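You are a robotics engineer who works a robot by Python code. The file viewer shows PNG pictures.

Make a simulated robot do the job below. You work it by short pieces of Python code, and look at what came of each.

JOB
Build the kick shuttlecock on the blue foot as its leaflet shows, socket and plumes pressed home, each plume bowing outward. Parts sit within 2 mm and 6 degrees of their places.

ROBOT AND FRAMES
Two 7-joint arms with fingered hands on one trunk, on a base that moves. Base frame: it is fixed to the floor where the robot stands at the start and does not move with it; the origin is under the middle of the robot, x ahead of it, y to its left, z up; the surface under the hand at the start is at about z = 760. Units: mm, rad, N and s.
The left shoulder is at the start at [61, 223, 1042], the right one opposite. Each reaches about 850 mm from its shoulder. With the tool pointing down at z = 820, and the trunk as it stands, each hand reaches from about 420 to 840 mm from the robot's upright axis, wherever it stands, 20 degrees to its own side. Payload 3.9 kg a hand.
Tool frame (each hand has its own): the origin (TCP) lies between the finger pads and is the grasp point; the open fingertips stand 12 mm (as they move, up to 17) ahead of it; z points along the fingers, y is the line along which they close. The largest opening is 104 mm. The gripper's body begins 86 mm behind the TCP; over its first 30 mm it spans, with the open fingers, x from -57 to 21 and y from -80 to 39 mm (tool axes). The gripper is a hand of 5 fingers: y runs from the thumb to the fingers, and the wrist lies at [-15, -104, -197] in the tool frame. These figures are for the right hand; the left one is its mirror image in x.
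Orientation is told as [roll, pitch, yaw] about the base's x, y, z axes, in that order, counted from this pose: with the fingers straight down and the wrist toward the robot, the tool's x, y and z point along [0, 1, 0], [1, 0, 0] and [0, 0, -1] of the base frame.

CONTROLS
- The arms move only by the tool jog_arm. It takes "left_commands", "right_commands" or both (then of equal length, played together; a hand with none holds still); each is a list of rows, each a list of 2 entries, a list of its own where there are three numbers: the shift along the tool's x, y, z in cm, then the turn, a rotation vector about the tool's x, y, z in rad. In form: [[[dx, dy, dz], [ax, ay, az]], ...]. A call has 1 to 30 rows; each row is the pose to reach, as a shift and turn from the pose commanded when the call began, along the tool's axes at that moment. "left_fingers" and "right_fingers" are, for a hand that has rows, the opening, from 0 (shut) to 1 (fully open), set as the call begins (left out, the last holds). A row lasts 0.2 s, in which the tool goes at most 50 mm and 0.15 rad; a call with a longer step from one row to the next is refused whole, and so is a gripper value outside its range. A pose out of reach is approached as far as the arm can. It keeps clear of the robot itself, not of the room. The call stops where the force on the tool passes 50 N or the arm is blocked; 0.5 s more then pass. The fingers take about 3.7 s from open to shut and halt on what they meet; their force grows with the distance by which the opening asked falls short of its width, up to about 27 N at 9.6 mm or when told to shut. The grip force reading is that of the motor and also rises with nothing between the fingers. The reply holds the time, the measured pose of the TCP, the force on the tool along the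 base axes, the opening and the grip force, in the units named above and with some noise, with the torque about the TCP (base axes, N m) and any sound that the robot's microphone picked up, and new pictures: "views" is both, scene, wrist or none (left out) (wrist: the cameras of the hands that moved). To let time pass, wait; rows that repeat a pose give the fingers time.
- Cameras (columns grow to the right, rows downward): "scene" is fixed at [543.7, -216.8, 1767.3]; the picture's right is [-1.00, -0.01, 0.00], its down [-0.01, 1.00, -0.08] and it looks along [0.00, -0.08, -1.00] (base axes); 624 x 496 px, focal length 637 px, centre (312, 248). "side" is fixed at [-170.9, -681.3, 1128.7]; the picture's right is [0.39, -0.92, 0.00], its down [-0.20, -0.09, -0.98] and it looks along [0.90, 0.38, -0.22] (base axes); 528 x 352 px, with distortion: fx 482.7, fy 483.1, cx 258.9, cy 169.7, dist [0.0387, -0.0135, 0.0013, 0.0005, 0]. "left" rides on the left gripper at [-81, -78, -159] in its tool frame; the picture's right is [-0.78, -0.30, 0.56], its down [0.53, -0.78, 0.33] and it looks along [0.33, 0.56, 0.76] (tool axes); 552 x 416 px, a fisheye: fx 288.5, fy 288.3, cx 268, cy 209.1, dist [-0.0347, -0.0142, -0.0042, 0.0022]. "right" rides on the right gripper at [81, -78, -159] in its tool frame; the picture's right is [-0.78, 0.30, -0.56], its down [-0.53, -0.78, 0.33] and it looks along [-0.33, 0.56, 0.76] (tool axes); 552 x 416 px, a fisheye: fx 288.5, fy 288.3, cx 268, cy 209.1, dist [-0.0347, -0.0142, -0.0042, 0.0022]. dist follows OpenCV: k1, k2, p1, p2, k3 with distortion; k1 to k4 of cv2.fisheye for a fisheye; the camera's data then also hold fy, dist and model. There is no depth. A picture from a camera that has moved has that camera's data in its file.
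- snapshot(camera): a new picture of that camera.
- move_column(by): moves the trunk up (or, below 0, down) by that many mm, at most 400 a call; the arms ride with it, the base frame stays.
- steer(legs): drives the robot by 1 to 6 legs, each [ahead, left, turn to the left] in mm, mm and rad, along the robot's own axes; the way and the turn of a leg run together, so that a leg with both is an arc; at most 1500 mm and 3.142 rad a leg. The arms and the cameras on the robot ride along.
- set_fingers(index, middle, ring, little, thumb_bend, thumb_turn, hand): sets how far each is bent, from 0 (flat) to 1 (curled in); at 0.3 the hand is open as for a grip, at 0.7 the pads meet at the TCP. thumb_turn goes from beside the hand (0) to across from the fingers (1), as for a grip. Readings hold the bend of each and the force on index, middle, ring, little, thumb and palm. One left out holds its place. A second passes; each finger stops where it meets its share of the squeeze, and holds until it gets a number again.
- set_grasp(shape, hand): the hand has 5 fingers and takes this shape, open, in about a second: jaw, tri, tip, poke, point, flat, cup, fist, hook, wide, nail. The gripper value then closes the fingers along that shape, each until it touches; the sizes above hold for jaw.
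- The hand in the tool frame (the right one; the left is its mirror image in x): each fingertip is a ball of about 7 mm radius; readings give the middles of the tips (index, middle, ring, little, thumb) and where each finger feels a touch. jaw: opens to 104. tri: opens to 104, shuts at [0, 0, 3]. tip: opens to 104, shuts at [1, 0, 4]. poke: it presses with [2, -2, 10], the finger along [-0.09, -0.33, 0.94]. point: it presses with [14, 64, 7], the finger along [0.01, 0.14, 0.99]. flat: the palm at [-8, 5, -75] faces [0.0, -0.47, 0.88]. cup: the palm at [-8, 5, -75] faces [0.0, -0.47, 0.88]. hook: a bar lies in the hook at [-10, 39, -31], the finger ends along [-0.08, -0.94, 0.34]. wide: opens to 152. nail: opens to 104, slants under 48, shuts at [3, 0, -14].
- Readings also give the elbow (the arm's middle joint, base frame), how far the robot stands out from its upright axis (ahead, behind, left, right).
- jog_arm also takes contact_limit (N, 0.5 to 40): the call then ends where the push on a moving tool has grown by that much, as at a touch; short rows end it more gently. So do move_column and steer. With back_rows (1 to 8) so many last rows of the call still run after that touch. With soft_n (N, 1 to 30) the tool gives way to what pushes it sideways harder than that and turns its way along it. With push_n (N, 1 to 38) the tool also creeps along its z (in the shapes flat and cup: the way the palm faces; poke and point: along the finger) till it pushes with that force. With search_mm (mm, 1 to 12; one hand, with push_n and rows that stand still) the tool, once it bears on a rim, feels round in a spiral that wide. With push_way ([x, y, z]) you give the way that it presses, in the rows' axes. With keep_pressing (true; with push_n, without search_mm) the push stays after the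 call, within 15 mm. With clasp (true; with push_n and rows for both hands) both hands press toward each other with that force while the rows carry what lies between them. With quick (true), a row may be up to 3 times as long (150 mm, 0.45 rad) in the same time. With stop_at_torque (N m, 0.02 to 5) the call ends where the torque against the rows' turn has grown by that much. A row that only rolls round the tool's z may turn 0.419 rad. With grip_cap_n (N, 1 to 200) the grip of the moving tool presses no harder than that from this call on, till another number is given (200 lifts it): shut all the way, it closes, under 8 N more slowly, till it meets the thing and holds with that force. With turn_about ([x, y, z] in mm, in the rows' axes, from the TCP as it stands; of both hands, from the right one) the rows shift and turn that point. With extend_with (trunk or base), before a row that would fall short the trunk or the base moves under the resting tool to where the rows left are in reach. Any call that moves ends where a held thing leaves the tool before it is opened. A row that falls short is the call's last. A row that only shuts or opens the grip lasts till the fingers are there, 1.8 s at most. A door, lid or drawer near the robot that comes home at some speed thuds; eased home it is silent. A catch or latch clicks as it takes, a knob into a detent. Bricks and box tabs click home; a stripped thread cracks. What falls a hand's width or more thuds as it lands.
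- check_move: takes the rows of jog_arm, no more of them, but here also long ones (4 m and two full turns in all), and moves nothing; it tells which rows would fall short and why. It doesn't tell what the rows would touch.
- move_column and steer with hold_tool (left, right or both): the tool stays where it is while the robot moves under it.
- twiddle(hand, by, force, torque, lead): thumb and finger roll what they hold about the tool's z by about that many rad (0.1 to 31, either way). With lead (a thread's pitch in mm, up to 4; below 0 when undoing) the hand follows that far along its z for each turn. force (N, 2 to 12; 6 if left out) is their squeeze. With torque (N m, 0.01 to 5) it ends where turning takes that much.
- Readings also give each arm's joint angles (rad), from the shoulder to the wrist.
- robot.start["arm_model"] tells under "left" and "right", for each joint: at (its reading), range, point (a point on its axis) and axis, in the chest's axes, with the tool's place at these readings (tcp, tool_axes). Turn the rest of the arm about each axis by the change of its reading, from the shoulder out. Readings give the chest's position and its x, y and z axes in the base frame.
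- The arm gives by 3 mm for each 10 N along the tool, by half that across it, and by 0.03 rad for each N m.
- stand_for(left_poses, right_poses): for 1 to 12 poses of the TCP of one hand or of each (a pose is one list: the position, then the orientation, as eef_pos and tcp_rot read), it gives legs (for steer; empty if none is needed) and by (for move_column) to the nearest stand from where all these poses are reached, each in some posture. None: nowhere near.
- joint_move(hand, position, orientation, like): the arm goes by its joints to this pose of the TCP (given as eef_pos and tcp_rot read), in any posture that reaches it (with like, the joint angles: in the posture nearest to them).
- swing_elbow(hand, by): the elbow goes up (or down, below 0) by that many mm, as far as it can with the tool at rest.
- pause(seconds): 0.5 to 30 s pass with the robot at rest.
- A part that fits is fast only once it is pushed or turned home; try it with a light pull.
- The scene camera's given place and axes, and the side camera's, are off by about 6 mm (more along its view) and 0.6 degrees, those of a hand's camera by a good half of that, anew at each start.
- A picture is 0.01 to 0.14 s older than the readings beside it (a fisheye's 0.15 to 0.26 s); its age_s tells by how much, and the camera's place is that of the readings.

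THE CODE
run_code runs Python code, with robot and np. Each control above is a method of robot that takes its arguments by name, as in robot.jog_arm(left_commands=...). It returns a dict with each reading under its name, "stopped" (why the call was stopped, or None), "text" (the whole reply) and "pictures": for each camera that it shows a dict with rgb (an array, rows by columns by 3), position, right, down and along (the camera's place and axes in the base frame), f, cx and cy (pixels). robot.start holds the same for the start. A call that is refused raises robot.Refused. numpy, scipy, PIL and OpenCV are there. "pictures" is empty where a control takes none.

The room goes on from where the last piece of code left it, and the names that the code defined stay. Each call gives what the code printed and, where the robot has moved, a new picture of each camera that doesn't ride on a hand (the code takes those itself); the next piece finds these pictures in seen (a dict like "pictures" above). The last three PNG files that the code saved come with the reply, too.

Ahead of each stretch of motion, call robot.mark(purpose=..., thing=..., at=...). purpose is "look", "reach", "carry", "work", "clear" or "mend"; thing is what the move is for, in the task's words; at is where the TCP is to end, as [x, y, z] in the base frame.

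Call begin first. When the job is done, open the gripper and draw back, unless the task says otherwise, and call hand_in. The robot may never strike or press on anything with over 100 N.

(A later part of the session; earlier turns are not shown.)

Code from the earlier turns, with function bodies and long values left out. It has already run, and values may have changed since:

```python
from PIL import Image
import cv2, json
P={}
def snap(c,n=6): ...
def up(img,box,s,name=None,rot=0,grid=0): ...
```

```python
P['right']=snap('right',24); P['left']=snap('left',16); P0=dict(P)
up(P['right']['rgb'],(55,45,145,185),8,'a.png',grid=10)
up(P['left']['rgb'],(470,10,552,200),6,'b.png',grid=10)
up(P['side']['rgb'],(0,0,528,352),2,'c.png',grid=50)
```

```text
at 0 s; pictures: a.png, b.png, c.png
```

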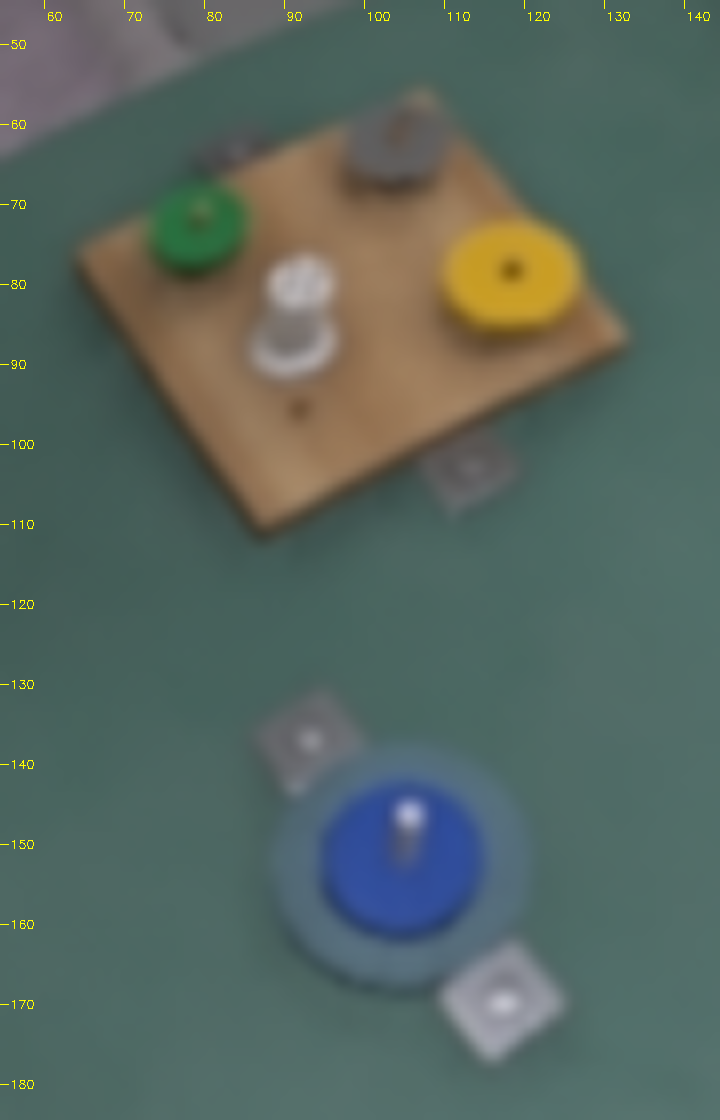

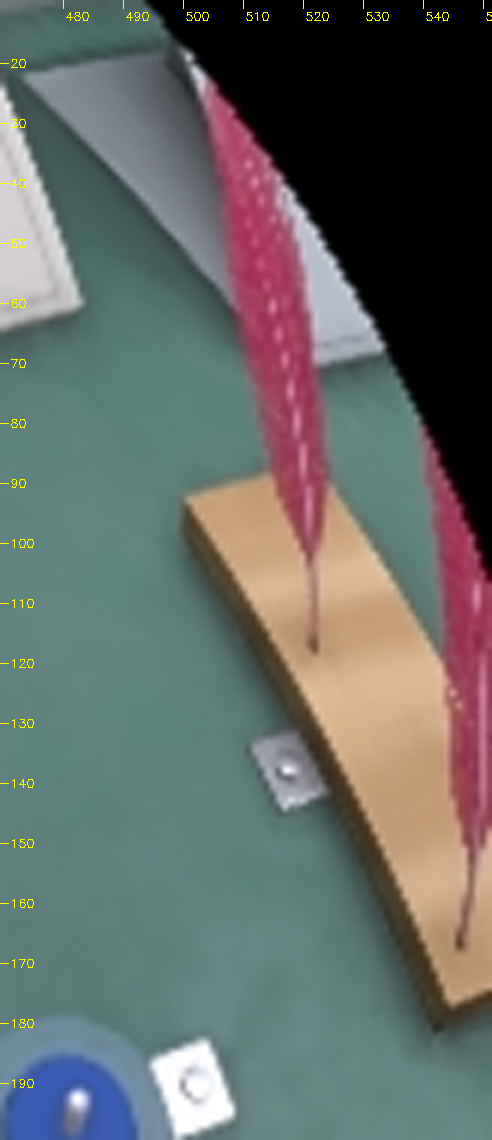

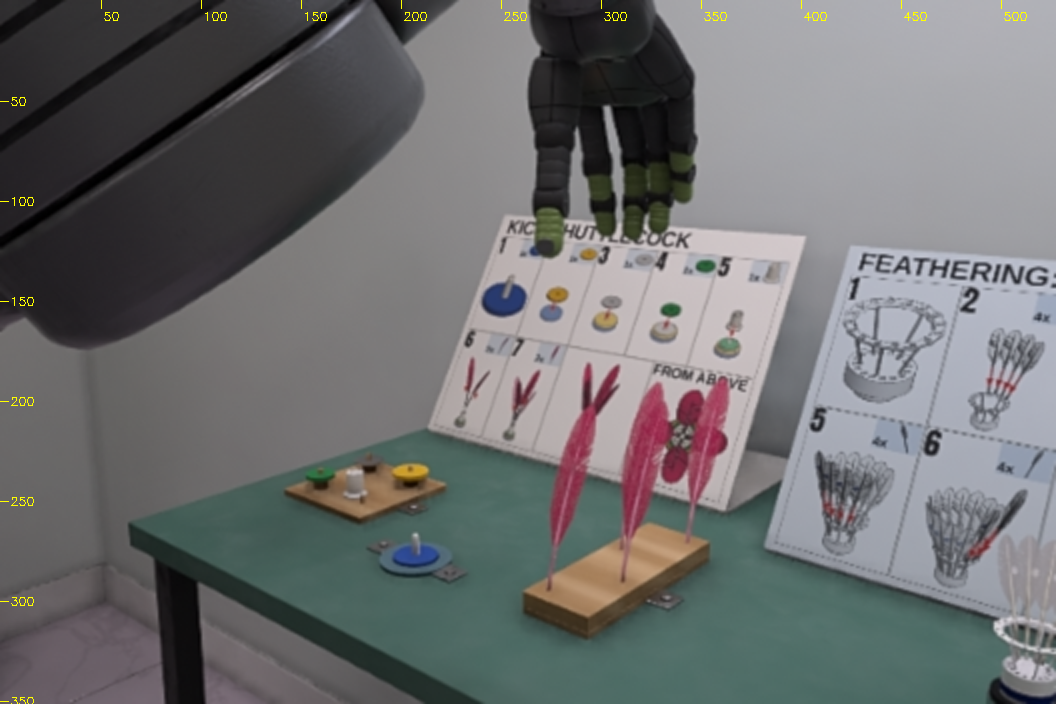

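```python
from scipy.spatial.transform import Rotation as Rot
from scipy.optimize import least_squares
np.set_printoptions(precision=3,suppress=True,linewidth=160)
R0=np.array([[0,1,0],[1,0,0],[0,0,-1]],float).T
def rpy2R(rpy): return Rot.from_euler('xyz',rpy).as_matrix()@R0
def R2rpy(R): return Rot.from_matrix(R@R0.T).as_euler('xyz')
def camRT(p,corr=None):
    R=np.array([p['right'],p['down'],p['along']],float).T
    U,_,Vt=np.linalg.svd(R); R=U@Vt
    t=np.array(p['position'],float)
    if corr is not None:
        t=t+R@corr[:3]; R=R@Rot.from_rotvec(corr[3:]).as_matrix()
    return R,t
def projc(p,Xc):
    Xc=np.atleast_2d(Xc)
    fx=p['f']; fy=p.get('fy',fx); m=p.get('model')
    if m=='fisheye':
        r=np.hypot(Xc[:,0],Xc[:,1])+1e-12; th=np.arctan2(r,Xc[:,2]); k=p['dist']
        td=th*(1+k[0]*th**2+k[1]*th**4+k[2]*th**6+k[3]*th**8)
        x=Xc[:,0]/r*td; y=Xc[:,1]/r*td
    else:
        x=Xc[:,0]/Xc[:,2]; y=Xc[:,1]/Xc[:,2]
        if m=='radial':
            k1,k2,p1,p2,k3=p['dist']; r2=x*x+y*y; g=1+k1*r2+k2*r2**2+k3*r2**3
            x,y=x*g+2*p1*x*y+p2*(r2+2*x*x), y*g+p1*(r2+2*y*y)+2*p2*x*y
    return np.stack([fx*x+p['cx'],fy*y+p['cy']],1)
def proj(p,X,corr=None):
    R,t=camRT(p,corr); return projc(p,(np.atleast_2d(X)-t)@R)
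def ray(p,uv,corr=None):
    R,t=camRT(p,corr)
    K=np.array([[p['f'],0,p['cx']],[0,p.get('fy',p['f']),p['cy']],[0,0,1]],float)
    pt=np.array(uv,float).reshape(1,1,2); m=p.get('model')
    if m=='fisheye': n=cv2.fisheye.undistortPoints(pt,K,np.array(p['dist'],float)).ravel()
    elif m=='radial': n=cv2.undistortPoints(pt,K,np.array(p['dist'],float)).ravel()
    else: n=(pt.ravel()-K[:2,2])/p['f']
    d=R@np.array([n[0],n[1],1]); return t,d/np.linalg.norm(d)
def atz(p,uv,z,corr=None):
    t,d=ray(p,uv,corr); return t+d*(z-t[2])/d[2]
def tri(rays):
    A=np.zeros((3,3));b=np.zeros(3)
    for t,d in rays:
        M=np.eye(3)-np.outer(d,d);A+=M;b+=M@t
    return np.linalg.solve(A,b)
OBS=[]
def add(cam,pic,box,s,d,sig=0.4):
    for k,v in d.items(): OBS.append((cam,pic,k,np.array(box)+np.array(v)/s,sig))
add('scene',P0['scene'],(175,225),6,dict(post=(838,243),A=(888,95),B=(786,402),c1=(206,443),c2=(644,590),c3=(496,1035),c4=(53,887),yel=(260,578),gry=(177,826),grn=(423,909),sock=(440,733),peg=(510,657),b1=(439,472),b2=(260,1004)))
add('side',P0['side'],(130,220),10,dict(post=(777,472),A=(950,660),B=(618,518),c1=(932,222),c2=(497,392),c3=(122,252),yel=(752,152),grn=(302,168),gry=(547,103),sock=(475,156),peg=(510,288),b1=(768,334)))
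add('left',P0['left'],(330,130),7,dict(post=(1071,441),A=(1208,425),B=(902,530),c1=(516,88),c2=(658,515),c3=(180,657),c4=(94,235),yel=(437,175),gry=(193,268),grn=(247,498),sock=(403,391),peg=(517,439),b1=(637,285),b2=(105,458)))
add('right',P0['right'],(55,45),8,dict(post=(409,812),A=(503,1000),B=(310,740),c1=(631,338),c2=(262,530),c3=(75,255),c4=(425,86),yel=(512,272),gry=(395,145),grn=(198,222),sock=(301,282),peg=(300,406),b1=(472,466),b2=(237,152)))
add('scene',P0['scene'],(200,70),7,dict(s1=(272,570),s2=(1031,820),s3=(1121,553),P1=(990,742),P3=(566,602),sb1=(637,755)))
add('side',P0['side'],(250,175),7,dict(s1=(522,604),s2=(81,848),s3=(308,935),s4=(735,673),P1=(171,840),P2=(430,810),P3=(425,697),P4=(657,675),sb2=(582,866)))
add('right',P0['right'],(135,110),7,dict(s1=(585,362),s2=(78,686),s3=(250,885),P1=(160,693),P2=(388,685),sb2=(492,718),Lbr=(772,247),Mbl=(822,484)))
add('left',P0['left'],(470,10),6,dict(s1=(184,497),s2=(449,1006),P1=(460,948),P3=(313,651),sb1=(288,770),Lbr=(84,306)))
add('scene',P0['scene'],(0,0),2,dict(Lbr=(367,240),Lbl=(190,745),Ltr=(45,38)),0.8)
add('side',P0['side'],(0,0),2,dict(Lbr=(727,511),Lbl=(428,429),Ltr=(806,236),Mbl=(765,547)),0.8)
add('left',P0['left'],(0,0),2,dict(Lbl=(627,241)),0.8)
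add('right',P0['right'],(0,0),2,dict(Lbl=(283,66),Ltr=(693,120)),0.8)
CAMS=['scene','side','left','right']
def bundle():
    from collections import Counter
    cnt=Counter(o[2] for o in OBS); names=[k for k in cnt if cnt[k]>1]
    X0=np.array([tri([ray(o[1],o[3]) for o in OBS if o[2]==k]) for k in names])
    def f(x):
        C=x[:24].reshape(4,6);X=dict(zip(names,x[24:].reshape(-1,3)));res=[]
        for cam,pic,k,uv,sig in OBS:
            if k in X: res+=list((proj(pic,X[k],C[CAMS.index(cam)])[0]-uv)/sig)
        for i in range(4):
            s=1 if i<2 else 0.55
            res+=list(C[i,:3]/(np.array([3.5,3.5,6])*s))+list(C[i,3:]/(0.007*s))
        for grp in (['c1','c2','c3','c4'],['s1','s2','s3','P1','P2','P3'],['A','B','b1','b2','sb1','sb2']):
            z=np.array([X[k][2] for k in grp]); res+=list((z-z.mean())/0.4)
        return np.array(res)
    s=least_squares(f,np.r_[np.zeros(24),X0.ravel()],loss='soft_l1',x_scale='jac')
    cov=np.linalg.inv(s.jac.T@s.jac); sd=np.sqrt(np.diag(cov))
    print('rms',np.sqrt(np.mean(s.fun**2)))
    return dict(zip(CAMS,s.x[:24].reshape(4,6))),dict(zip(names,s.x[24:].reshape(-1,3))),dict(zip(names,sd[24:].reshape(-1,3)))
C,X,SD=bundle()
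for c in C: print(c,C[c][:3],np.degrees(C[c][3:]))
for k in X: print(k,X[k],SD[k])
```

```text
rms 1.4278415994363358
scene [ 1.271 -0.982  0.039] [ 0.35   0.474 -0.232]
side [-0.433 -0.544 -0.441] [ 0.782 -0.081  0.142]
left [0.209 2.093 2.532] [-0.159  0.053  0.035]
right [ 1.958 -1.003  0.555] [-0.079  0.053  0.156]
post [ 530.752 -279.129  782.702] [2.863 2.087 4.058]
A [ 517.712 -320.154  760.37 ] [2.85  2.108 4.208]
B [ 543.737 -238.416  760.514] [2.975 2.165 4.228]
c1 [ 694.953 -225.157  764.904] [3.723 2.332 4.345]
c2 [ 579.783 -189.354  764.803] [3.141 2.275 4.314]
c3 [615.702 -74.479 764.684] [3.388 2.676 4.346]
c4 [ 731.073 -110.095  764.944] [4.001 2.676 4.349]
yel [ 677.364 -191.12   781.688] [3.606 2.345 4.305]
gry [ 697.371 -127.494  777.213] [3.779 2.547 4.423]
grn [ 633.682 -108.106  781.432] [3.429 2.532 4.32 ]
sock [ 629.62  -153.063  791.019] [3.351 2.368 4.199]
peg [ 613.537 -171.196  770.158] [3.312 2.336 4.422]
b1 [ 633.892 -218.786  760.485] [3.404 2.288 4.24 ]
b2 [676.906 -81.029 760.392] [3.711 2.737 4.24 ]
s1 [ 653.518 -458.763  775.532] [3.424 2.525 4.113]
s2 [ 480.898 -404.081  775.353] [2.686 2.146 4.081]
s3 [ 461.253 -465.199  775.543] [2.638 2.284 4.065]
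P1 [ 490.658 -421.872  775.493] [2.723 2.198 4.069]
P3 [ 586.935 -452.045  775.505] [3.108 2.394 4.098]
sb1 [ 570.32  -420.074  760.338] [3.082 2.411 4.235]
P2 [ 527.817 -471.643  775.541] [2.938 2.376 4.084]
sb2 [ 544.476 -503.246  760.396] [3.075 2.518 4.218]
Lbr [ 745.086 -511.438  761.796] [4.122 2.892 4.637]
Mbl [ 676.673 -560.895  760.256] [4.317 2.989 4.856]
Lbl [ 868.487 -108.295  763.506] [5.165 3.009 5.202]
Ltr [ 890.488 -555.71  1023.441] [4.501 3.192 3.543]
at 0 s; pictures: none, as the robot has not moved
```

```python
for cam,pic,k,uv,sig in OBS:
    if k in X:
        e=proj(pic,X[k],C[cam])[0]-uv
        if np.linalg.norm(e)>0.7: print(cam,k,e)
print(atz(P0['side'],np.array([250,175])+np.array([657,675])/7,775.5,C['side']))
def draw(p,cam,box,s,pts,name=None,r=3,col=(0,255,255),im=None,corr=None):
    if im is None: im=up(p['rgb'],box,s,grid=10).copy()
    for uv in proj(p,pts,C[cam] if corr is None else corr):
        q=(uv-np.array(box[:2]))*s-0.5
        if np.all(np.abs(q)<1e4): cv2.circle(im,(int(q[0]*16),int(q[1]*16)),int(r*16),col,1,cv2.LINE_AA,4)
    if name: Image.fromarray(im).save(name)
    return im
S=robot.start
def pose(S,h): return np.array(S[h+'_eef_pos'],float),rpy2R(S[h+'_tcp_rot'])
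def tips(S,h):
    t,R=pose(S,h); return t+np.array(S[h+'_fingertips'])@R.T
draw(P0['side'],'side',(250,50,360,140),9,tips(S,'right'),'a.png',r=7*482/580*9)
draw(P0['scene'],'scene',(390,0,560,90),7,tips(S,'right'),'b.png',r=7*637/710*7)
draw(P0['scene'],'scene',(260,430,420,496),7,tips(S,'left'),'c.png',r=7*637/700*7)
```

```text
right s1 [-5.862 -5.457]
right Ltr [0.396 0.648]
[ 623.054 -501.85   775.5  ]
at 0 s; pictures: a.png, b.png, c.png
```

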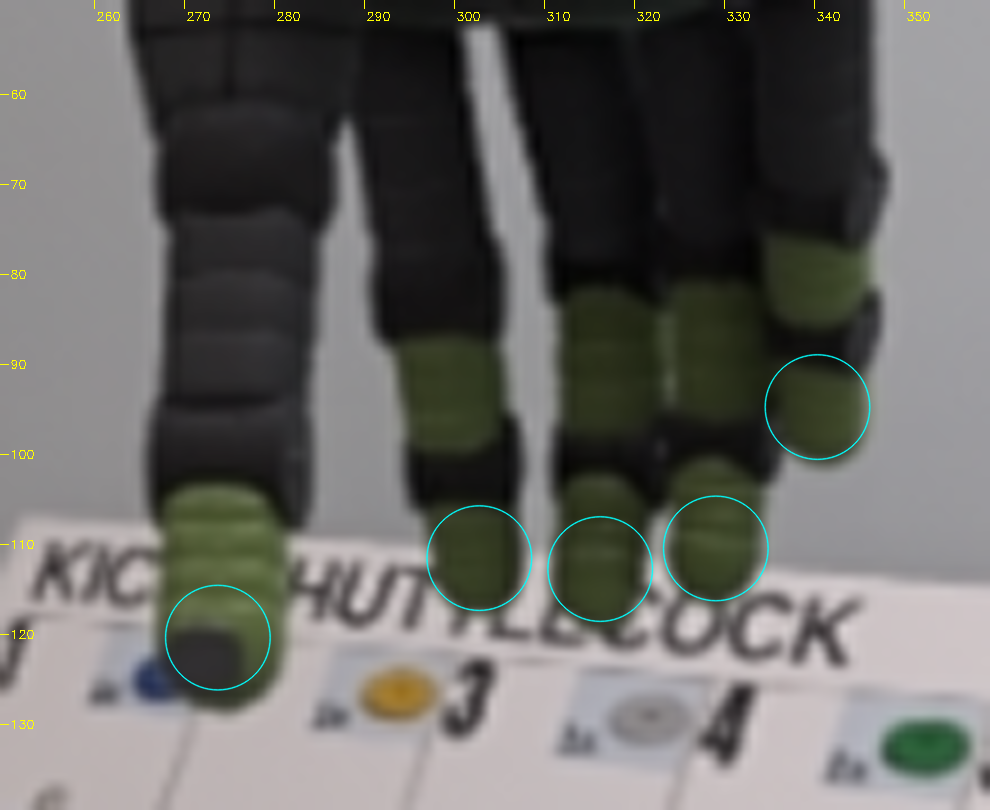

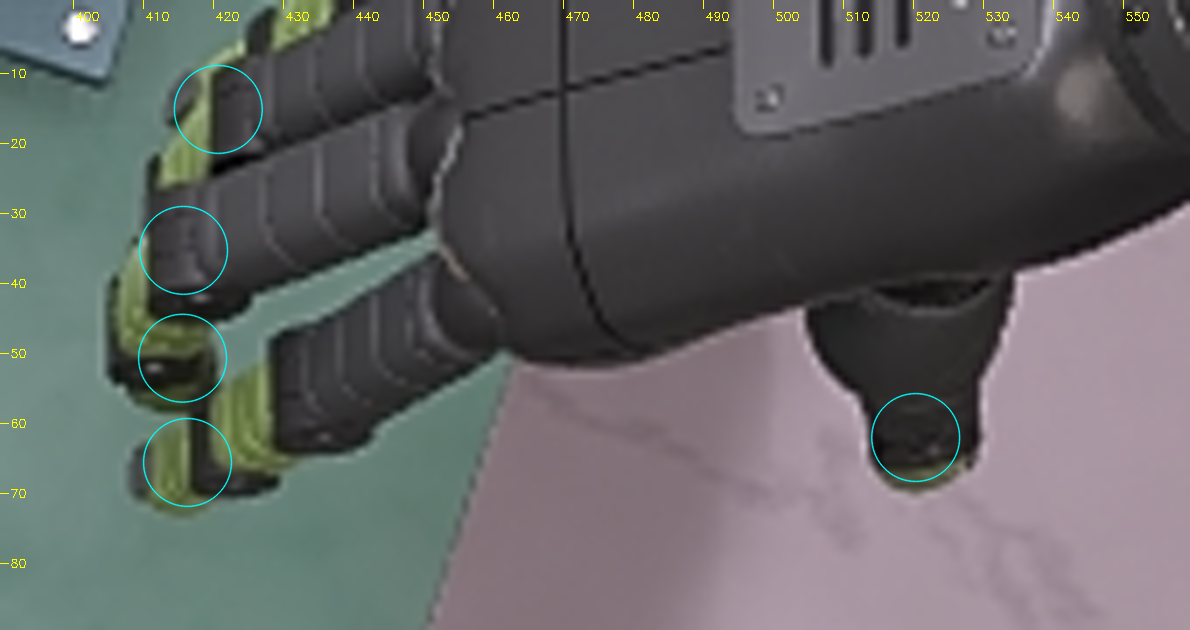

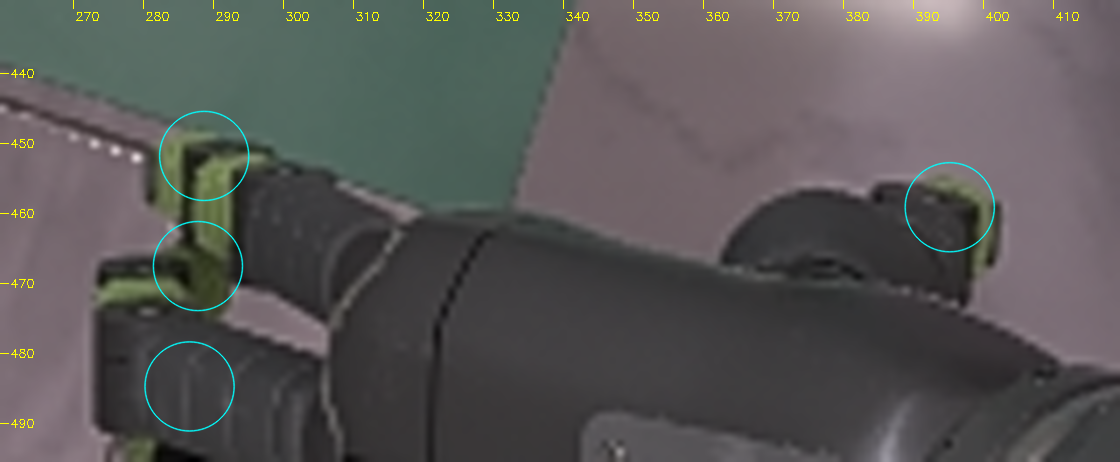

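```python
OBS=[o for o in OBS if not (o[0]=='right' and o[2]=='s1')]
C,X,SD=bundle()
for c in C: print(c,C[c][:3],np.degrees(C[c][3:]))
X['P4']=atz(P0['side'],np.array([250,175])+np.array([657,675])/7,X['P1'][2],C['side'])
for k in ['post','yel','gry','grn','sock','P1','P2','P3','P4','A']: print(k,X[k])
def z2(box,s,v): return np.array(box)+np.array(v)/s
sd=lambda v: ray(P0['side'],z2((250,175),7,v),C['side'])
sc=lambda v: ray(P0['scene'],z2((200,70),7,v),C['scene'])
ri=lambda v: ray(P0['right'],z2((135,110),7,v),C['right'])
le=lambda v: ray(P0['left'],z2((470,10),6,v),C['left'])
def rep(n,k,rays):
    q=tri(rays); d=q-X[k]
    print(n,k,q,'h',d[2].round(1),'r',np.hypot(*d[:2]).round(1),'az',np.degrees(np.arctan2(d[1],d[0])).round(1),'tilt',np.degrees(np.arctan2(np.hypot(*d[:2]),d[2])).round(1),[np.linalg.norm(np.cross(q-t,dd)).round(1) for t,dd in rays])
rep('vs','P1',[sd((196,685)),sc((957,698)),ri((222,617)),le((474,850))])
rep('tip','P1',[sd((326,188)),sc((770,500))])
rep('vs','P2',[sd((450,655)),ri((462,610))])
rep('tip','P2',[sd((557,113)),sc((580,252))])
rep('vs','P3',[sc((522,555)),le((312,555)),ri((495,402))])
rep('tip','P3',[sc((275,342)),ri((795,98))])
rep('vs','P4',[sd((678,535)),sc((355,325))])
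rep('tip','P4',[sd((785,97)),sc((85,92)),ri((1005,128))])
a=up(P0['side']['rgb'],(262,255,352,302),14,'a.png',grid=5)
b=up(P0['scene']['rgb'],(70,188,150,245),14,'b.png',rot=-1)
c=up(P0['scene']['rgb'],(108,108,172,185),14,'c.png',rot=-1)
```

```text
rms 0.47890084108219527
scene [ 1.132 -1.144  0.277] [ 0.33   0.492 -0.242]
side [-0.403 -0.188 -0.228] [ 0.8   -0.1    0.139]
left [0.228 2.197 2.522] [-0.174  0.046  0.037]
right [ 2.08  -1.109  0.155] [-0.114  0.037  0.159]
post [ 530.591 -278.962  782.683]
yel [ 677.154 -190.949  781.717]
gry [ 697.142 -127.333  777.262]
grn [ 633.473 -107.954  781.477]
sock [ 629.422 -152.904  791.049]
P1 [ 490.487 -421.706  775.49 ]
P2 [ 527.527 -471.53   775.571]
P3 [ 586.778 -451.797  775.514]
P4 [ 622.932 -501.573  775.49 ]
A [ 517.532 -319.986  760.396]
vs P1 [ 499.965 -424.466  810.184] h 34.7 r 9.9 az -16.2 tilt 15.9 [np.float64(0.7), np.float64(0.6), np.float64(0.5), np.float64(0.7)]
tip P1 [ 541.234 -439.525  917.083] h 141.6 r 53.8 az -19.3 tilt 20.8 [np.float64(0.2), np.float64(0.2)]
vs P2 [ 537.133 -473.486  810.605] h 35.0 r 9.8 az -11.5 tilt 15.6 [np.float64(0.8), np.float64(0.8)]
tip P2 [ 578.421 -483.701  930.481] h 154.9 r 52.3 az -13.4 tilt 18.7 [np.float64(0.0), np.float64(0.0)]
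vs P3 [ 595.209 -454.461  810.248] h 34.7 r 8.8 az -17.5 tilt 14.3 [np.float64(0.6), np.float64(0.3), np.float64(0.5)]
tip P3 [ 637.557 -467.068  919.039] h 143.5 r 53.0 az -16.7 tilt 20.3 [np.float64(1.3), np.float64(1.3)]
vs P4 [ 632.379 -504.157  809.944] h 34.5 r 9.8 az -15.3 tilt 15.9 [np.float64(0.6), np.float64(0.6)]
tip P4 [ 677.225 -517.438  915.839] h 140.3 r 56.6 az -16.3 tilt 22.0 [np.float64(1.2), np.float64(1.4), np.float64(1.7)]
at 0 s; pictures: a.png, b.png, c.png
```

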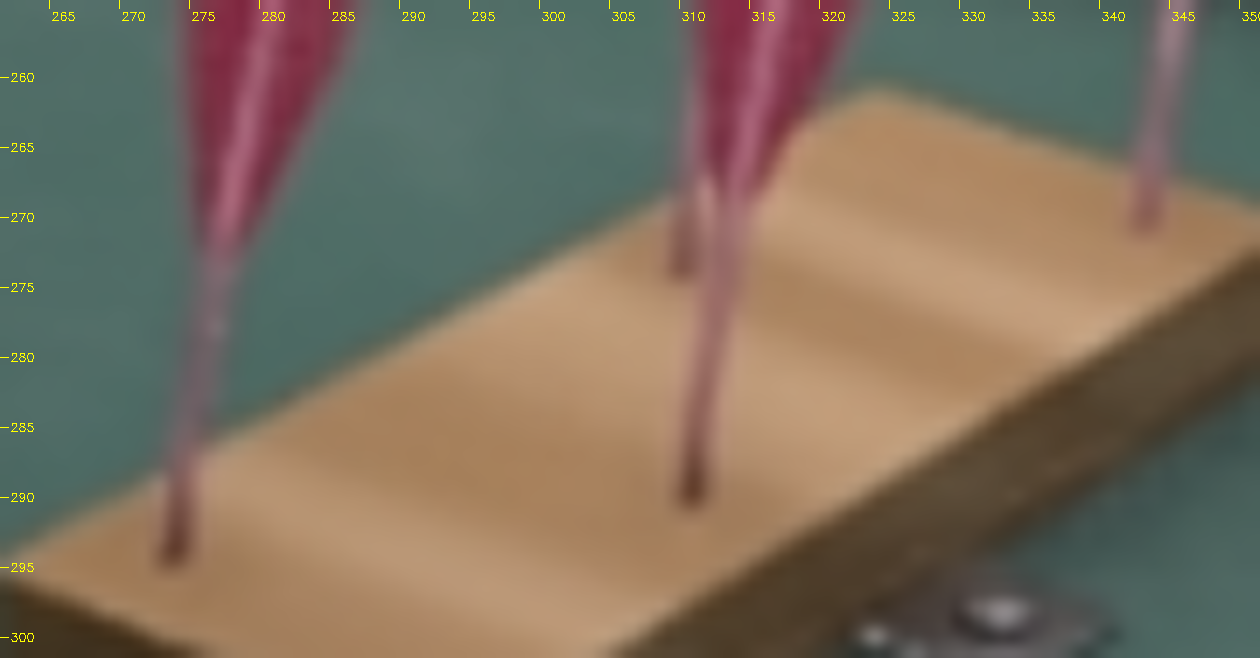

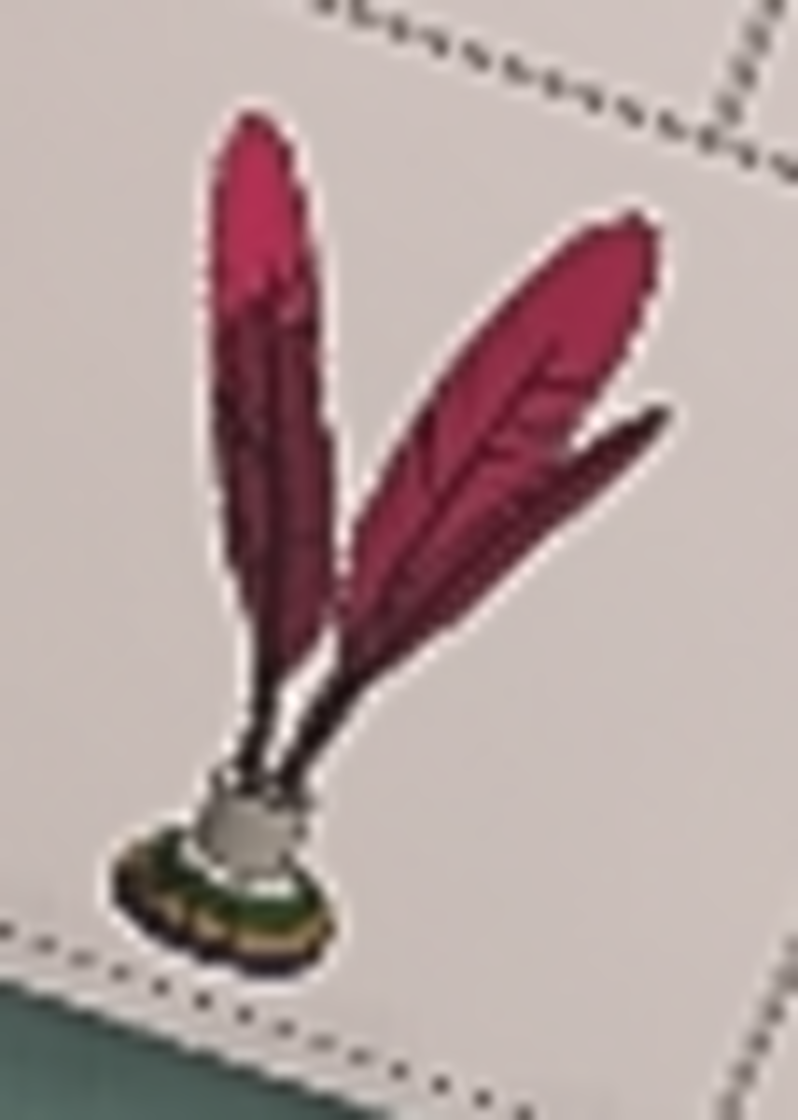

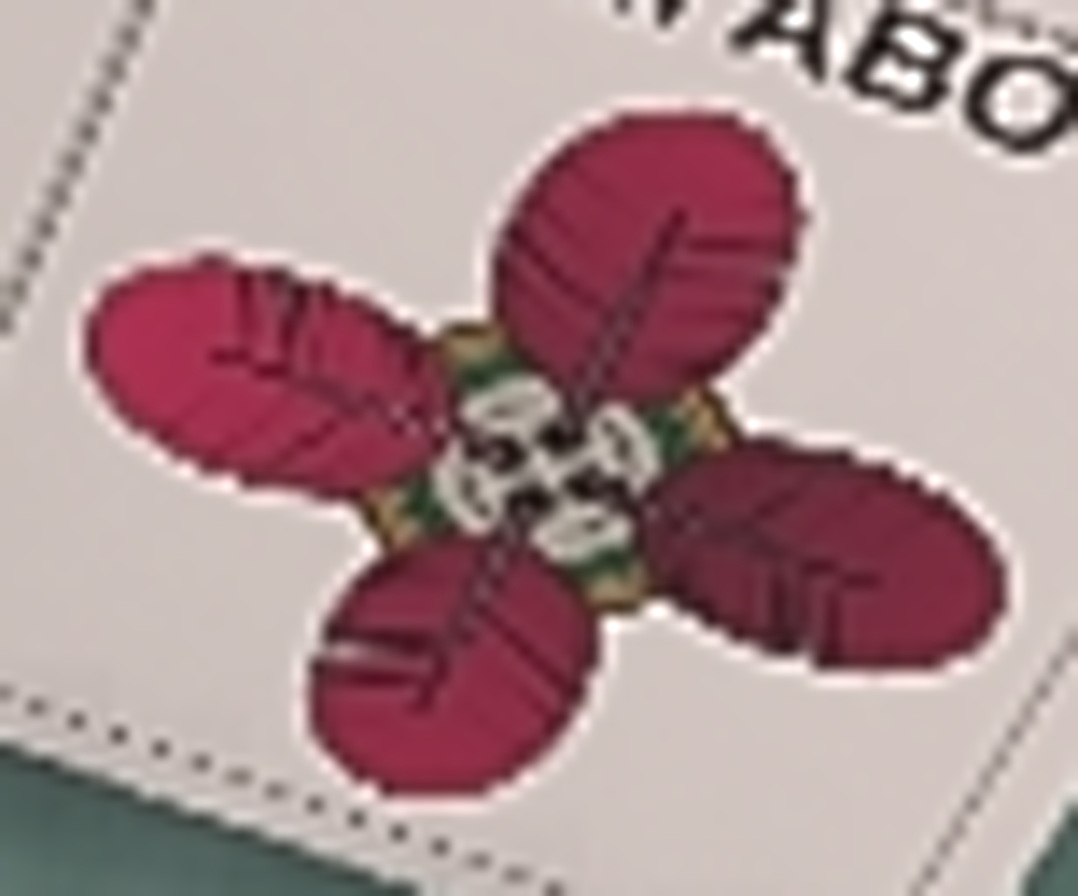

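```python
# rectified leaflet
o=X['Lbl']; ex=X['Lbr']-X['Lbl']; W=np.linalg.norm(ex); ex/=W; ey=X['Ltr']-X['Lbr']; H=np.linalg.norm(ey); ey/=H
us,vs=np.meshgrid(np.arange(0,300,0.2),np.arange(150,0,-0.2))
pts=o+us.reshape(-1,1)*ex+vs.reshape(-1,1)*ey
uv=proj(P0['scene'],pts,C['scene']).reshape(*us.shape,2).astype(np.float32)-0.5
Image.fromarray(cv2.remap(P0['scene']['rgb'],uv[...,0],uv[...,1],cv2.INTER_CUBIC)).save('a.png')
AM=robot.start['arm_model']
def chest(S): return np.array(S['chest position'],float),np.array(S['chest axes'],float).T
def rodr(a,t):
    K=np.array([[0,-a[2],a[1]],[a[2],0,-a[0]],[-a[1],a[0],0]]); return np.eye(3)+np.sin(t)*K+(1-np.cos(t))*K@K
MM={h:{k:np.array(v,float) for k,v in AM[h].items()} for h in AM}
for h in MM: MM[h]['axis']/=np.linalg.norm(MM[h]['axis'],axis=1)[:,None]
def fk(h,q,ch,full=False):
    m=MM[h]; R=ch[1].copy(); t=ch[0].copy(); pts=[];axs=[]
    for i in range(7):
        pts.append(R@m['point'][i]+t); axs.append(R@m['axis'][i])
        Ri=rodr(m['axis'][i],q[i]-m['at'][i]); t=t+R@(m['point'][i]-Ri@m['point'][i]); R=R@Ri
    p=R@m['tcp']+t; Rt=R@m['tool_axes'].T
    return (p,Rt,np.array(pts),np.array(axs)) if full else (p,Rt)
def ik(h,p,R,ch,q0,it=80,margin=0.05,center=0.0):
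    m=MM[h]; lo=m['range'][:,0]+margin; hi=m['range'][:,1]-margin; q=np.clip(np.array(q0,float),lo,hi)
    for k in range(it):
        pp,RR,pts,axs=fk(h,q,ch,True)
        e=np.r_[(p-pp)/300,Rot.from_matrix(R@RR.T).as_rotvec()]
        if np.linalg.norm(e)<5e-4 and (center==0 or k>it//2): return q,True
        J=np.r_[np.cross(axs,pp-pts).T/300,axs.T]
        w=np.ones(7)
        for _ in range(2):
            Jw=J*w; Jp=Jw.T@np.linalg.inv(Jw@Jw.T+1e-3*np.eye(6)); dq=Jp@e
            if center and k<=it//2:
                g=-((q-(lo+hi)/2)/((hi-lo)/2))**5*center*w; dq=dq+g-Jp@(Jw@g)
            bad=((q<=lo)&(dq<0))|((q>=hi)&(dq>0))
            if not bad.any(): break
            w[bad]=0
        n=np.abs(dq).max(); q=np.clip(q+dq*min(1,0.3/max(n,1e-9)),lo,hi)
    return q,False
for h in ['left','right']:
    p,R,pts,axs=fk(h,S[h+'_joint angles'],chest(S),True)
    print(p,R2rpy(R),S[h+'_eef_pos']); print(pts); print('j7 axis in tool',R.T@axs[6],R.T@(pts[6]-p),R.T@(pts[5]-p))
```

```text
[ 499.816  -48.667 1052.935] [-0.     0.001  0.   ] [500.7, -49.8, 1050.9]
[[  60.588  153.015 1042.506]
 [  60.57   222.516 1042.574]
 [ 157.93   228.542 1054.685]
 [ 384.846  225.341 1093.204]
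 [ 401.762  143.07  1145.354]
 [ 395.46   -33.641 1250.33 ]
 [ 428.604  -33.695 1206.365]]
j7 axis in tool [ 0.    -0.602 -0.799] [  14.981  -71.325 -153.387] [  15.038 -104.501 -197.33 ]
[ 363.665 -491.169 1078.387] [-0.     0.002  0.   ] [365.0, -493.5, 1075.9]
[[  60.615 -154.086 1042.475]
 [  60.552 -223.587 1042.523]
 [  32.248 -312.758 1072.6  ]
 [ -16.492 -523.156 1152.263]
 [  71.144 -530.041 1197.528]
 [ 259.633 -506.084 1275.879]
 [ 292.628 -506.179 1231.894]]
j7 axis in tool [-0.     0.602  0.799] [ -15.02   -71.37  -153.339] [ -14.927 -104.459 -197.248]
at 0 s; pictures: a.png
```

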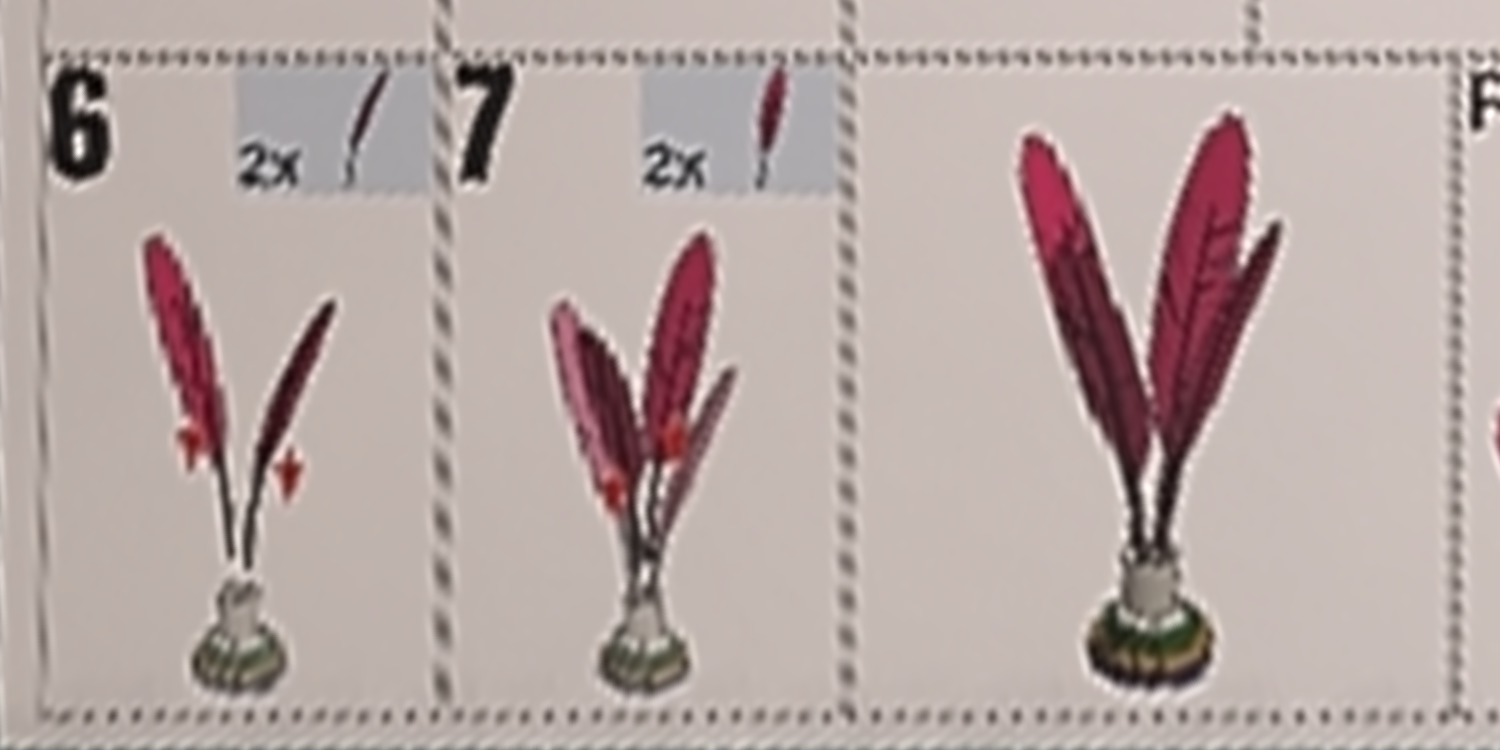

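```python
d=X['s1']-X['s2']; TA=np.arctan2(d[1],d[0]); print(np.degrees(TA))
U=np.array([np.cos(TA),np.sin(TA),0]); V=np.array([-np.sin(TA),np.cos(TA),0]); Z=np.array([0,0,1.])
F0=X['post']*[1,1,0]
def tb(p): p=np.array(p)-F0; return np.array([p@U,p@V,p@Z]).T
def Rq(h,psi,pitch):
    # quill grasp: psi azimuth in table frame (deg), pitch down (deg)
    a=TA+np.radians(psi); p=np.radians(pitch); f=np.array([np.cos(a),np.sin(a),0])
    z=f*np.cos(p)-Z*np.sin(p); x=f*np.sin(p)+Z*np.cos(p)
    if h=='left': x=-x
    return np.array([x,np.cross(z,x),z]).T
for uv in [(336,455),(420,188),(462,58),(96,388)]: print('edge',atz(P0['scene'],uv,757,C['scene']),tb(atz(P0['scene'],uv,757,C['scene'])))
print('robot',tb([0,0,0]))
for k in ['P1','P2','P3','P4','Lbr','Lbl','Ltr','Mbl','yel','gry','grn','sock']: print(k,tb(X[k]))
ch0=chest(S)
def ch_at(x,y,th,dz=0):
    Rz=Rot.from_euler('z',th).as_matrix(); return Rz@ch0[0]+[x,y,dz],Rz@ch0[1]
rng=np.random.default_rng(0)
def reach(h,p,R,ch,n=5,seed=None):
    m=MM[h]
    for i in range(n):
        q0=seed if (i==0 and seed is not None) else rng.uniform(m['range'][:,0],m['range'][:,1])*0.7
        q,ok=ik(h,p,R,ch,q0,it=50)
        if ok and fk(h,q,ch,True)[2][3][2]>880: return q
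def rng_of(h,p,ch,pitch=45):
    out='';q=None
    for psi in range(-90,226,15):
        ps=psi if h=='right' else -psi
        q2=reach(h,p,Rq(h,ps,pitch),ch,seed=q)
        if q2 is not None: q=q2
        out+=('%d '%ps if q2 is not None else '. ')
    return out
import time;t0=time.time()
for base in [(0,0,0),(50,-150,TA)]:
    ch=ch_at(*base); print(base,tb([base[0],base[1],0]))
    for h in ['right','left']:
        for n,p in [('foot',F0+[0,0,830]),('P2',X['P2']+[8,-2,30]),('P4',X['P4']+[8,-2,30])]:
            print(h,n,rng_of(h,p,ch))
print(time.time()-t0)
```

```text
-17.4069532613705
edge [492.862  12.523 757.   ] [-123.201  266.849  757.   ]
edge [ 362.939 -407.923  757.   ] [-121.395 -173.209  757.   ]
edge [ 294.137 -624.758  757.   ] [-122.179 -400.696  757.   ]
edge [867.62  -84.134 757.   ] [263.31  286.731 757.   ]
robot [-589.746  107.457    0.   ]
P1 [   4.435 -148.204  775.49 ]
P2 [  54.684 -184.666  775.571]
P3 [ 105.318 -148.111  775.514]
P4 [ 154.707 -184.791  775.49 ]
Lbr [ 273.984 -157.559  761.742]
Lbl [271.014 264.007 763.583]
Ltr [ 425.866 -156.218 1023.44 ]
Mbl [ 223.114 -225.388  760.58 ]
yel [113.521 127.827 781.717]
gry [113.563 194.51  777.262]
grn [ 47.012 193.955 781.477]
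sock [ 56.594 149.851 791.049]
(0, 0, 0) [-589.746  107.457    0.   ]
right foot . . . -45 -30 -15 0 15 30 45 60 75 90 105 120 135 150 165 180 . . . 
right P2 . -75 -60 -45 -30 -15 0 15 30 45 60 75 90 105 120 . . . . . . . 
right P4 . . . -45 -30 -15 0 15 30 45 60 75 90 . . . . . . . . . 
left foot . . . . . . . . . -45 -60 -75 -90 -105 -120 . . . . . . . 
left P2 . . . . . . . . . . . . . . . . . . . . . . 
left P4 . . . . . . . . . . . . . . . . . . . . . . 
(50, -150, np.float64(-0.30380864715168027)) [-497.162  -20.716    0.   ]
right foot . . . . . . 0 15 30 45 60 75 90 105 120 135 150 165 180 . . . 
right P2 . . . -45 -30 -15 0 15 30 . 60 75 90 105 120 135 150 . . . . . 
right P4 . . . -45 -30 -15 0 15 30 45 60 75 90 105 120 . . . . . . . 
left foot . . . . 30 15 0 -15 -30 -45 -60 -75 -90 -105 -120 -135 -150 -165 -180 . . . 
left P2 . . . . . . . . -30 -45 -60 -75 -90 -105 -120 -135 -150 . . . . . 
left P4 . . . . . . . . -30 -45 -60 -75 -90 -105 -120 . . . . . . . 
8.793323993682861
at 0 s; pictures: none, as the robot has not moved
```

```python
def fromtb(u,v,z=0): return F0+U*u+V*v+Z*z
def score(h,q,ch):
    m=MM[h]; mg=np.minimum(q-m['range'][:,0],m['range'][:,1]-q); mg[3]=min(q[3]-0.3,m['range'][3,1]-q[3])
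    p,R,pts,ax=fk(h,q,ch,True)
    return mg.min(),pts[3],pts[5]
def best(h,p,R,ch,seeds):
    b=(-1,None)
    for q0 in seeds:
        q,ok=ik(h,p,R,ch,q0,it=40,margin=0.01,center=0.3)
        if ok:
            s,e,w=score(h,q,ch)
            if e[2]>870 and s>b[0]: b=(s,q)
    return b
ch=ch_at(*fromtb(-420,-20)[:2],TA)
tg={'P2_175':(X['P2']+[8,-2,30],175),'P1_175':(X['P1']+[8,-2,30],175),'P4_100':(X['P4']+[8,-2,30],100),'F175':(F0+[0,0,830],175),'F-5':(F0+[0,0,830],-5)}
seeds={}
for k,(p,psi) in tg.items():
    sols=[]
    for i in range(25):
        q0=rng.uniform(MM['right']['range'][:,0],MM['right']['range'][:,1])*0.8
        q,ok=ik('right',p,Rq('right',psi,45),ch,q0,it=60,margin=0.01,center=0.3)
        if ok and not any(np.abs(q-s).max()<0.6 for s in sols): sols.append(q)
    seeds[k]=sols
    for q in sols:
        s,e,w=score('right',q,ch); print(k,q,round(s,2),tb(e).round(),tb(w).round())
```

```text
P2_175 [ 1.384  0.535 -1.172  0.971  2.146 -1.802 -0.72 ] 0.2 [ -85. -395.  946.] [ 203. -301.  935.]
P2_175 [ 1.882 -0.237  2.35   0.971  1.321  1.979  1.391] 0.03 [ -39. -181. 1071.] [ 203. -301.  934.]
P2_175 [ 1.58   0.565 -1.615  0.971 -0.682  1.666  2.297] 0.34 [ -76. -402.  993.] [ 203. -301.  934.]
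P2_175 [ 1.869 -0.248  2.313  0.97  -1.79  -1.997 -1.756] 0.01 [ -39. -177. 1067.] [ 203. -301.  934.]
P1_175 [ 1.295  0.623 -1.14   1.31   2.151 -1.652 -0.543] 0.35 [-107. -420.  928.] [ 153. -265.  934.]
P1_175 [ 2.025 -0.368  2.488  1.309  1.245  1.851  1.265] 0.03 [ -57. -137. 1112.] [ 153. -265.  934.]
P1_175 [ 1.696  0.65  -1.836  1.31  -0.545  1.409  2.348] 0.6 [ -88. -426. 1023.] [ 153. -265.  934.]
P1_175 [ 2.013 -0.382  2.457  1.309 -1.873 -1.871 -1.883] 0.02 [ -57. -133. 1108.] [ 153. -265.  934.]
P4_100 [ 2.082  0.813 -2.445  1.587  0.219  0.28   2.451] 0.12 [-133. -473. 1104.] [  86. -350.  934.]
P4_100 [ 0.731  0.337 -0.022  1.587  1.062 -1.434  0.297] 0.57 [-180. -351.  790.] [  86. -350.  934.]
P4_100 [ 1.994 -0.359  2.29   1.586 -0.982 -1.514 -1.267] 0.04 [ -54. -143. 1105.] [  86. -350.  934.]
P4_100 [ 0.946  0.817 -0.705  1.587 -1.625  0.903 -2.68 ] 0.32 [-186. -473.  885.] [  86. -350.  934.]
P4_100 [-0.964  2.43   0.5    1.588  0.713  0.34   2.06 ] 0.14 [-121. -450. 1132.] [  86. -350.  934.]
P4_100 [ 0.941  0.812 -0.695  1.587  1.512 -0.909  0.46 ] 0.93 [-186. -473.  883.] [  86. -350.  934.]
P4_100 [ 1.365  0.975 -1.362  1.587  1.863 -0.577  0.403] 0.93 [-173. -504.  971.] [  86. -350.  934.]
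P4_100 [ 2.059 -0.298  2.404  1.586  2.079  1.434  1.825] 0.1 [ -53. -160. 1125.] [  86. -350.  934.]
P4_100 [ 0.891 -0.208  0.598  1.587 -2.701  1.86   2.992] 0.01 [-136. -187.  809.] [  86. -350.  934.]
P4_100 [ 2.138  0.759 -2.556  1.587 -2.633 -0.306 -0.924] 0.01 [-126. -461. 1120.] [  86. -350.  934.]
F175 [ 1.794  0.351 -1.921  1.32  -0.405  1.173  2.482] 0.52 [ -45. -339. 1049.] [ 140. -117.  959.]
F175 [ 1.201  0.26  -0.909  1.321  1.871 -1.639 -0.243] 0.37 [ -79. -313.  886.] [ 140. -117.  959.]
F175 [ 2.115  0.102 -2.556  1.32  -2.82  -1.155 -1.129] 0.01 [ -48. -266. 1144.] [ 140. -117.  959.]
F-5 [ 2.11  -0.345 -2.078  1.771  1.584 -1.849 -2.363] 0.06 [ -73. -116. 1140.] [-141.  117.  959.]
F-5 [ 2.132 -0.356 -2.091  1.771 -1.539  1.824  0.778] 0.05 [ -76. -113. 1145.] [-140.  117.  959.]
at 0 s; pictures: none, as the robot has not moved
```

```python
def sweep(h,p,ch,q0,psi0,dirn,pitch=45,mg=0.12):
    q=q0;last=None
    for k in range(40):
        psi=psi0+dirn*5*k
        q2,ok=ik(h,p,Rq(h,psi,pitch),ch,q,it=24,margin=mg,center=0.2)
        if not ok or q2[3]<0.4 or fk(h,q2,ch,True)[2][3][2]<860: break
        q=q2;last=psi
    return last,q
t0=time.time()
qa=np.array([1.365,0.975,-1.362,1.587,1.863,-0.577,0.403]); qb=np.array([1.794,0.351,-1.921,1.32,-0.405,1.173,2.482])
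for u in [-400,-430,-460]:
    for v in [0,50,107]:
        ch=ch_at(*fromtb(u,v)[:2],TA)
        f=F0+[0,0,830];p2=X['P2']+[8,-2,30];p4=X['P4']+[8,-2,30]
        print(u,v,'foot',sweep('right',f,ch,qa,90,-1)[0],sweep('right',f,ch,qa,90,1)[0],sweep('right',f,ch,qb,160,1)[0],'P2',sweep('right',p2,ch,qa,90,1)[0],sweep('right',p2,ch,qb,140,1)[0],'P4',sweep('right',p4,ch,qa,90,-1)[0],sweep('right',p4,ch,qa,90,1)[0])
print(time.time()-t0)
```

```text
-400 0 foot None None 230 P2 205 205 P4 55 155
-400 50 foot None None 245 P2 195 200 P4 50 150
-400 107 foot None None 355 P2 185 190 P4 40 145
-430 0 foot 85 215 215 P2 190 190 P4 55 145
-430 50 foot 90 220 220 P2 180 185 P4 50 140
-430 107 foot 90 220 230 P2 175 175 P4 40 130
-460 0 foot 80 205 205 P2 175 175 P4 55 135
-460 50 foot 75 205 205 P2 170 170 P4 50 130
-460 107 foot 75 205 210 P2 160 160 P4 40 120
2.918661594390869
at 0 s; pictures: none, as the robot has not moved
```

```python
def wrap(q): return (q+np.pi)%(2*np.pi)-np.pi
def ikfree(h,p,R,ch,q,it=60):
    q=np.array(q,float)
    for k in range(it):
        pp,RR,pts,axs=fk(h,q,ch,True)
        e=np.r_[(p-pp)/300,Rot.from_matrix(R@RR.T).as_rotvec()]
        J=np.r_[np.cross(axs,pp-pts).T/300,axs.T]
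        if np.linalg.norm(e)<1e-3: return q,J,pts
        dq=J.T@np.linalg.solve(J@J.T+1e-4*np.eye(6),e); q=q+dq*min(1,0.4/np.abs(dq).max())
    return None,None,None
def manifold(h,p,R,ch,step=0.2):
    m=MM[h]; q=None
    for q0 in [np.array([1.2,0.8,-1.1,1.5,1.5,-0.8,0.4]),m['at'],np.array([1.8,0.35,-1.9,1.3,-0.4,1.2,2.5])]:
        q,J,pts=ikfree(h,p,R,ch,q0)
        if q is not None and wrap(q)[3]>0.2: break
    if q is None: return []
    out=[]; qs,Js=q,J
    for sg in (1,-1):
        q=qs;n=np.linalg.svd(Js)[2][-1]*sg
        for i in range(22):
            q,J,pts=ikfree(h,p,R,ch,q+n*step,8)
            if q is None: break
            n2=np.linalg.svd(J)[2][-1]; n=n2*np.sign(n2@n)
            for fl in (0,1):
                qq=q.copy()
                if fl: qq[4]+=np.pi;qq[5]*=-1;qq[6]+=np.pi
                qq=wrap(qq); mg=np.minimum(qq-m['range'][:,0],m['range'][:,1]-qq); mg[3]=min(mg[3],qq[3]-0.3)
                out.append((mg.min(),qq,pts[3],pts[5]))
    return out
def bestm(h,p,R,ch,zmin=880,sign=None):
    o=[s for s in manifold(h,p,R,ch) if s[2][2]>zmin and (sign is None or s[1][4]*sign>0)]
    return max(o,key=lambda s:s[0]) if o else (-9,None,None,None)
t0=time.time()
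psis=[-30,-15,0,15,30,45,60,90,120]
print(psis)
for u,v,th in [(-400,107,0),(-430,107,0),(-430,50,0),(-460,0,0),(-430,0,20),(-430,107,-20),(-400,150,0)]:
    ch=ch_at(*fromtb(u,v)[:2],TA+np.radians(th))
    for n,p in [('foot',F0+[0,0,830]),('P4',X['P4']+[8,-2,30])]:
        print(u,v,th,n,np.array([bestm('right',p,Rq('right',ps,45),ch)[0] for ps in psis]).round(2))
print(time.time()-t0)
```

```text
[-30, -15, 0, 15, 30, 45, 60, 90, 120]
-400 107 0 foot [ 0.24  0.25  0.24  0.09 -0.04 -0.12 -0.13  0.06  0.38]
-400 107 0 P4 [0.23 0.26 0.36 0.38 0.39 0.43 0.54 0.91 0.68]
-430 107 0 foot [ 0.23  0.28  0.27  0.16  0.03 -0.04 -0.03  0.16  0.49]
-430 107 0 P4 [0.24 0.32 0.38 0.43 0.5  0.54 0.65 1.03 0.6 ]
-430 50 0 foot [0.14 0.16 0.23 0.29 0.16 0.06 0.02 0.16 0.47]
-430 50 0 P4 [0.24 0.3  0.36 0.31 0.48 0.5  0.58 0.92 0.74]
-460 0 0 foot [0.04 0.1  0.16 0.23 0.36 0.24 0.19 0.29 0.6 ]
-460 0 0 P4 [0.27 0.3  0.38 0.39 0.55 0.6  0.67 0.99 0.67]
-430 0 20 foot [ 0.01  0.24  0.26  0.21  0.05 -0.07 -0.14 -0.07  0.21]
-430 0 20 P4 [0.16 0.16 0.22 0.26 0.23 0.24 0.31 0.61 0.87]
-430 107 -20 foot [0.02 0.09 0.17 0.27 0.28 0.22 0.23 0.44 0.81]
-430 107 -20 P4 [ 0.29  0.41  0.43  0.55  0.81  0.85  0.97  0.78 -9.  ]
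-400 150 0 foot [ 0.28  0.29  0.14 -0.01 -0.12 -0.17 -0.14  0.09  0.42]
-400 150 0 P4 [0.22 0.31 0.32 0.42 0.42 0.49 0.62 1.01 0.61]
2.793630838394165
at 0 s; pictures: none, as the robot has not moved
```

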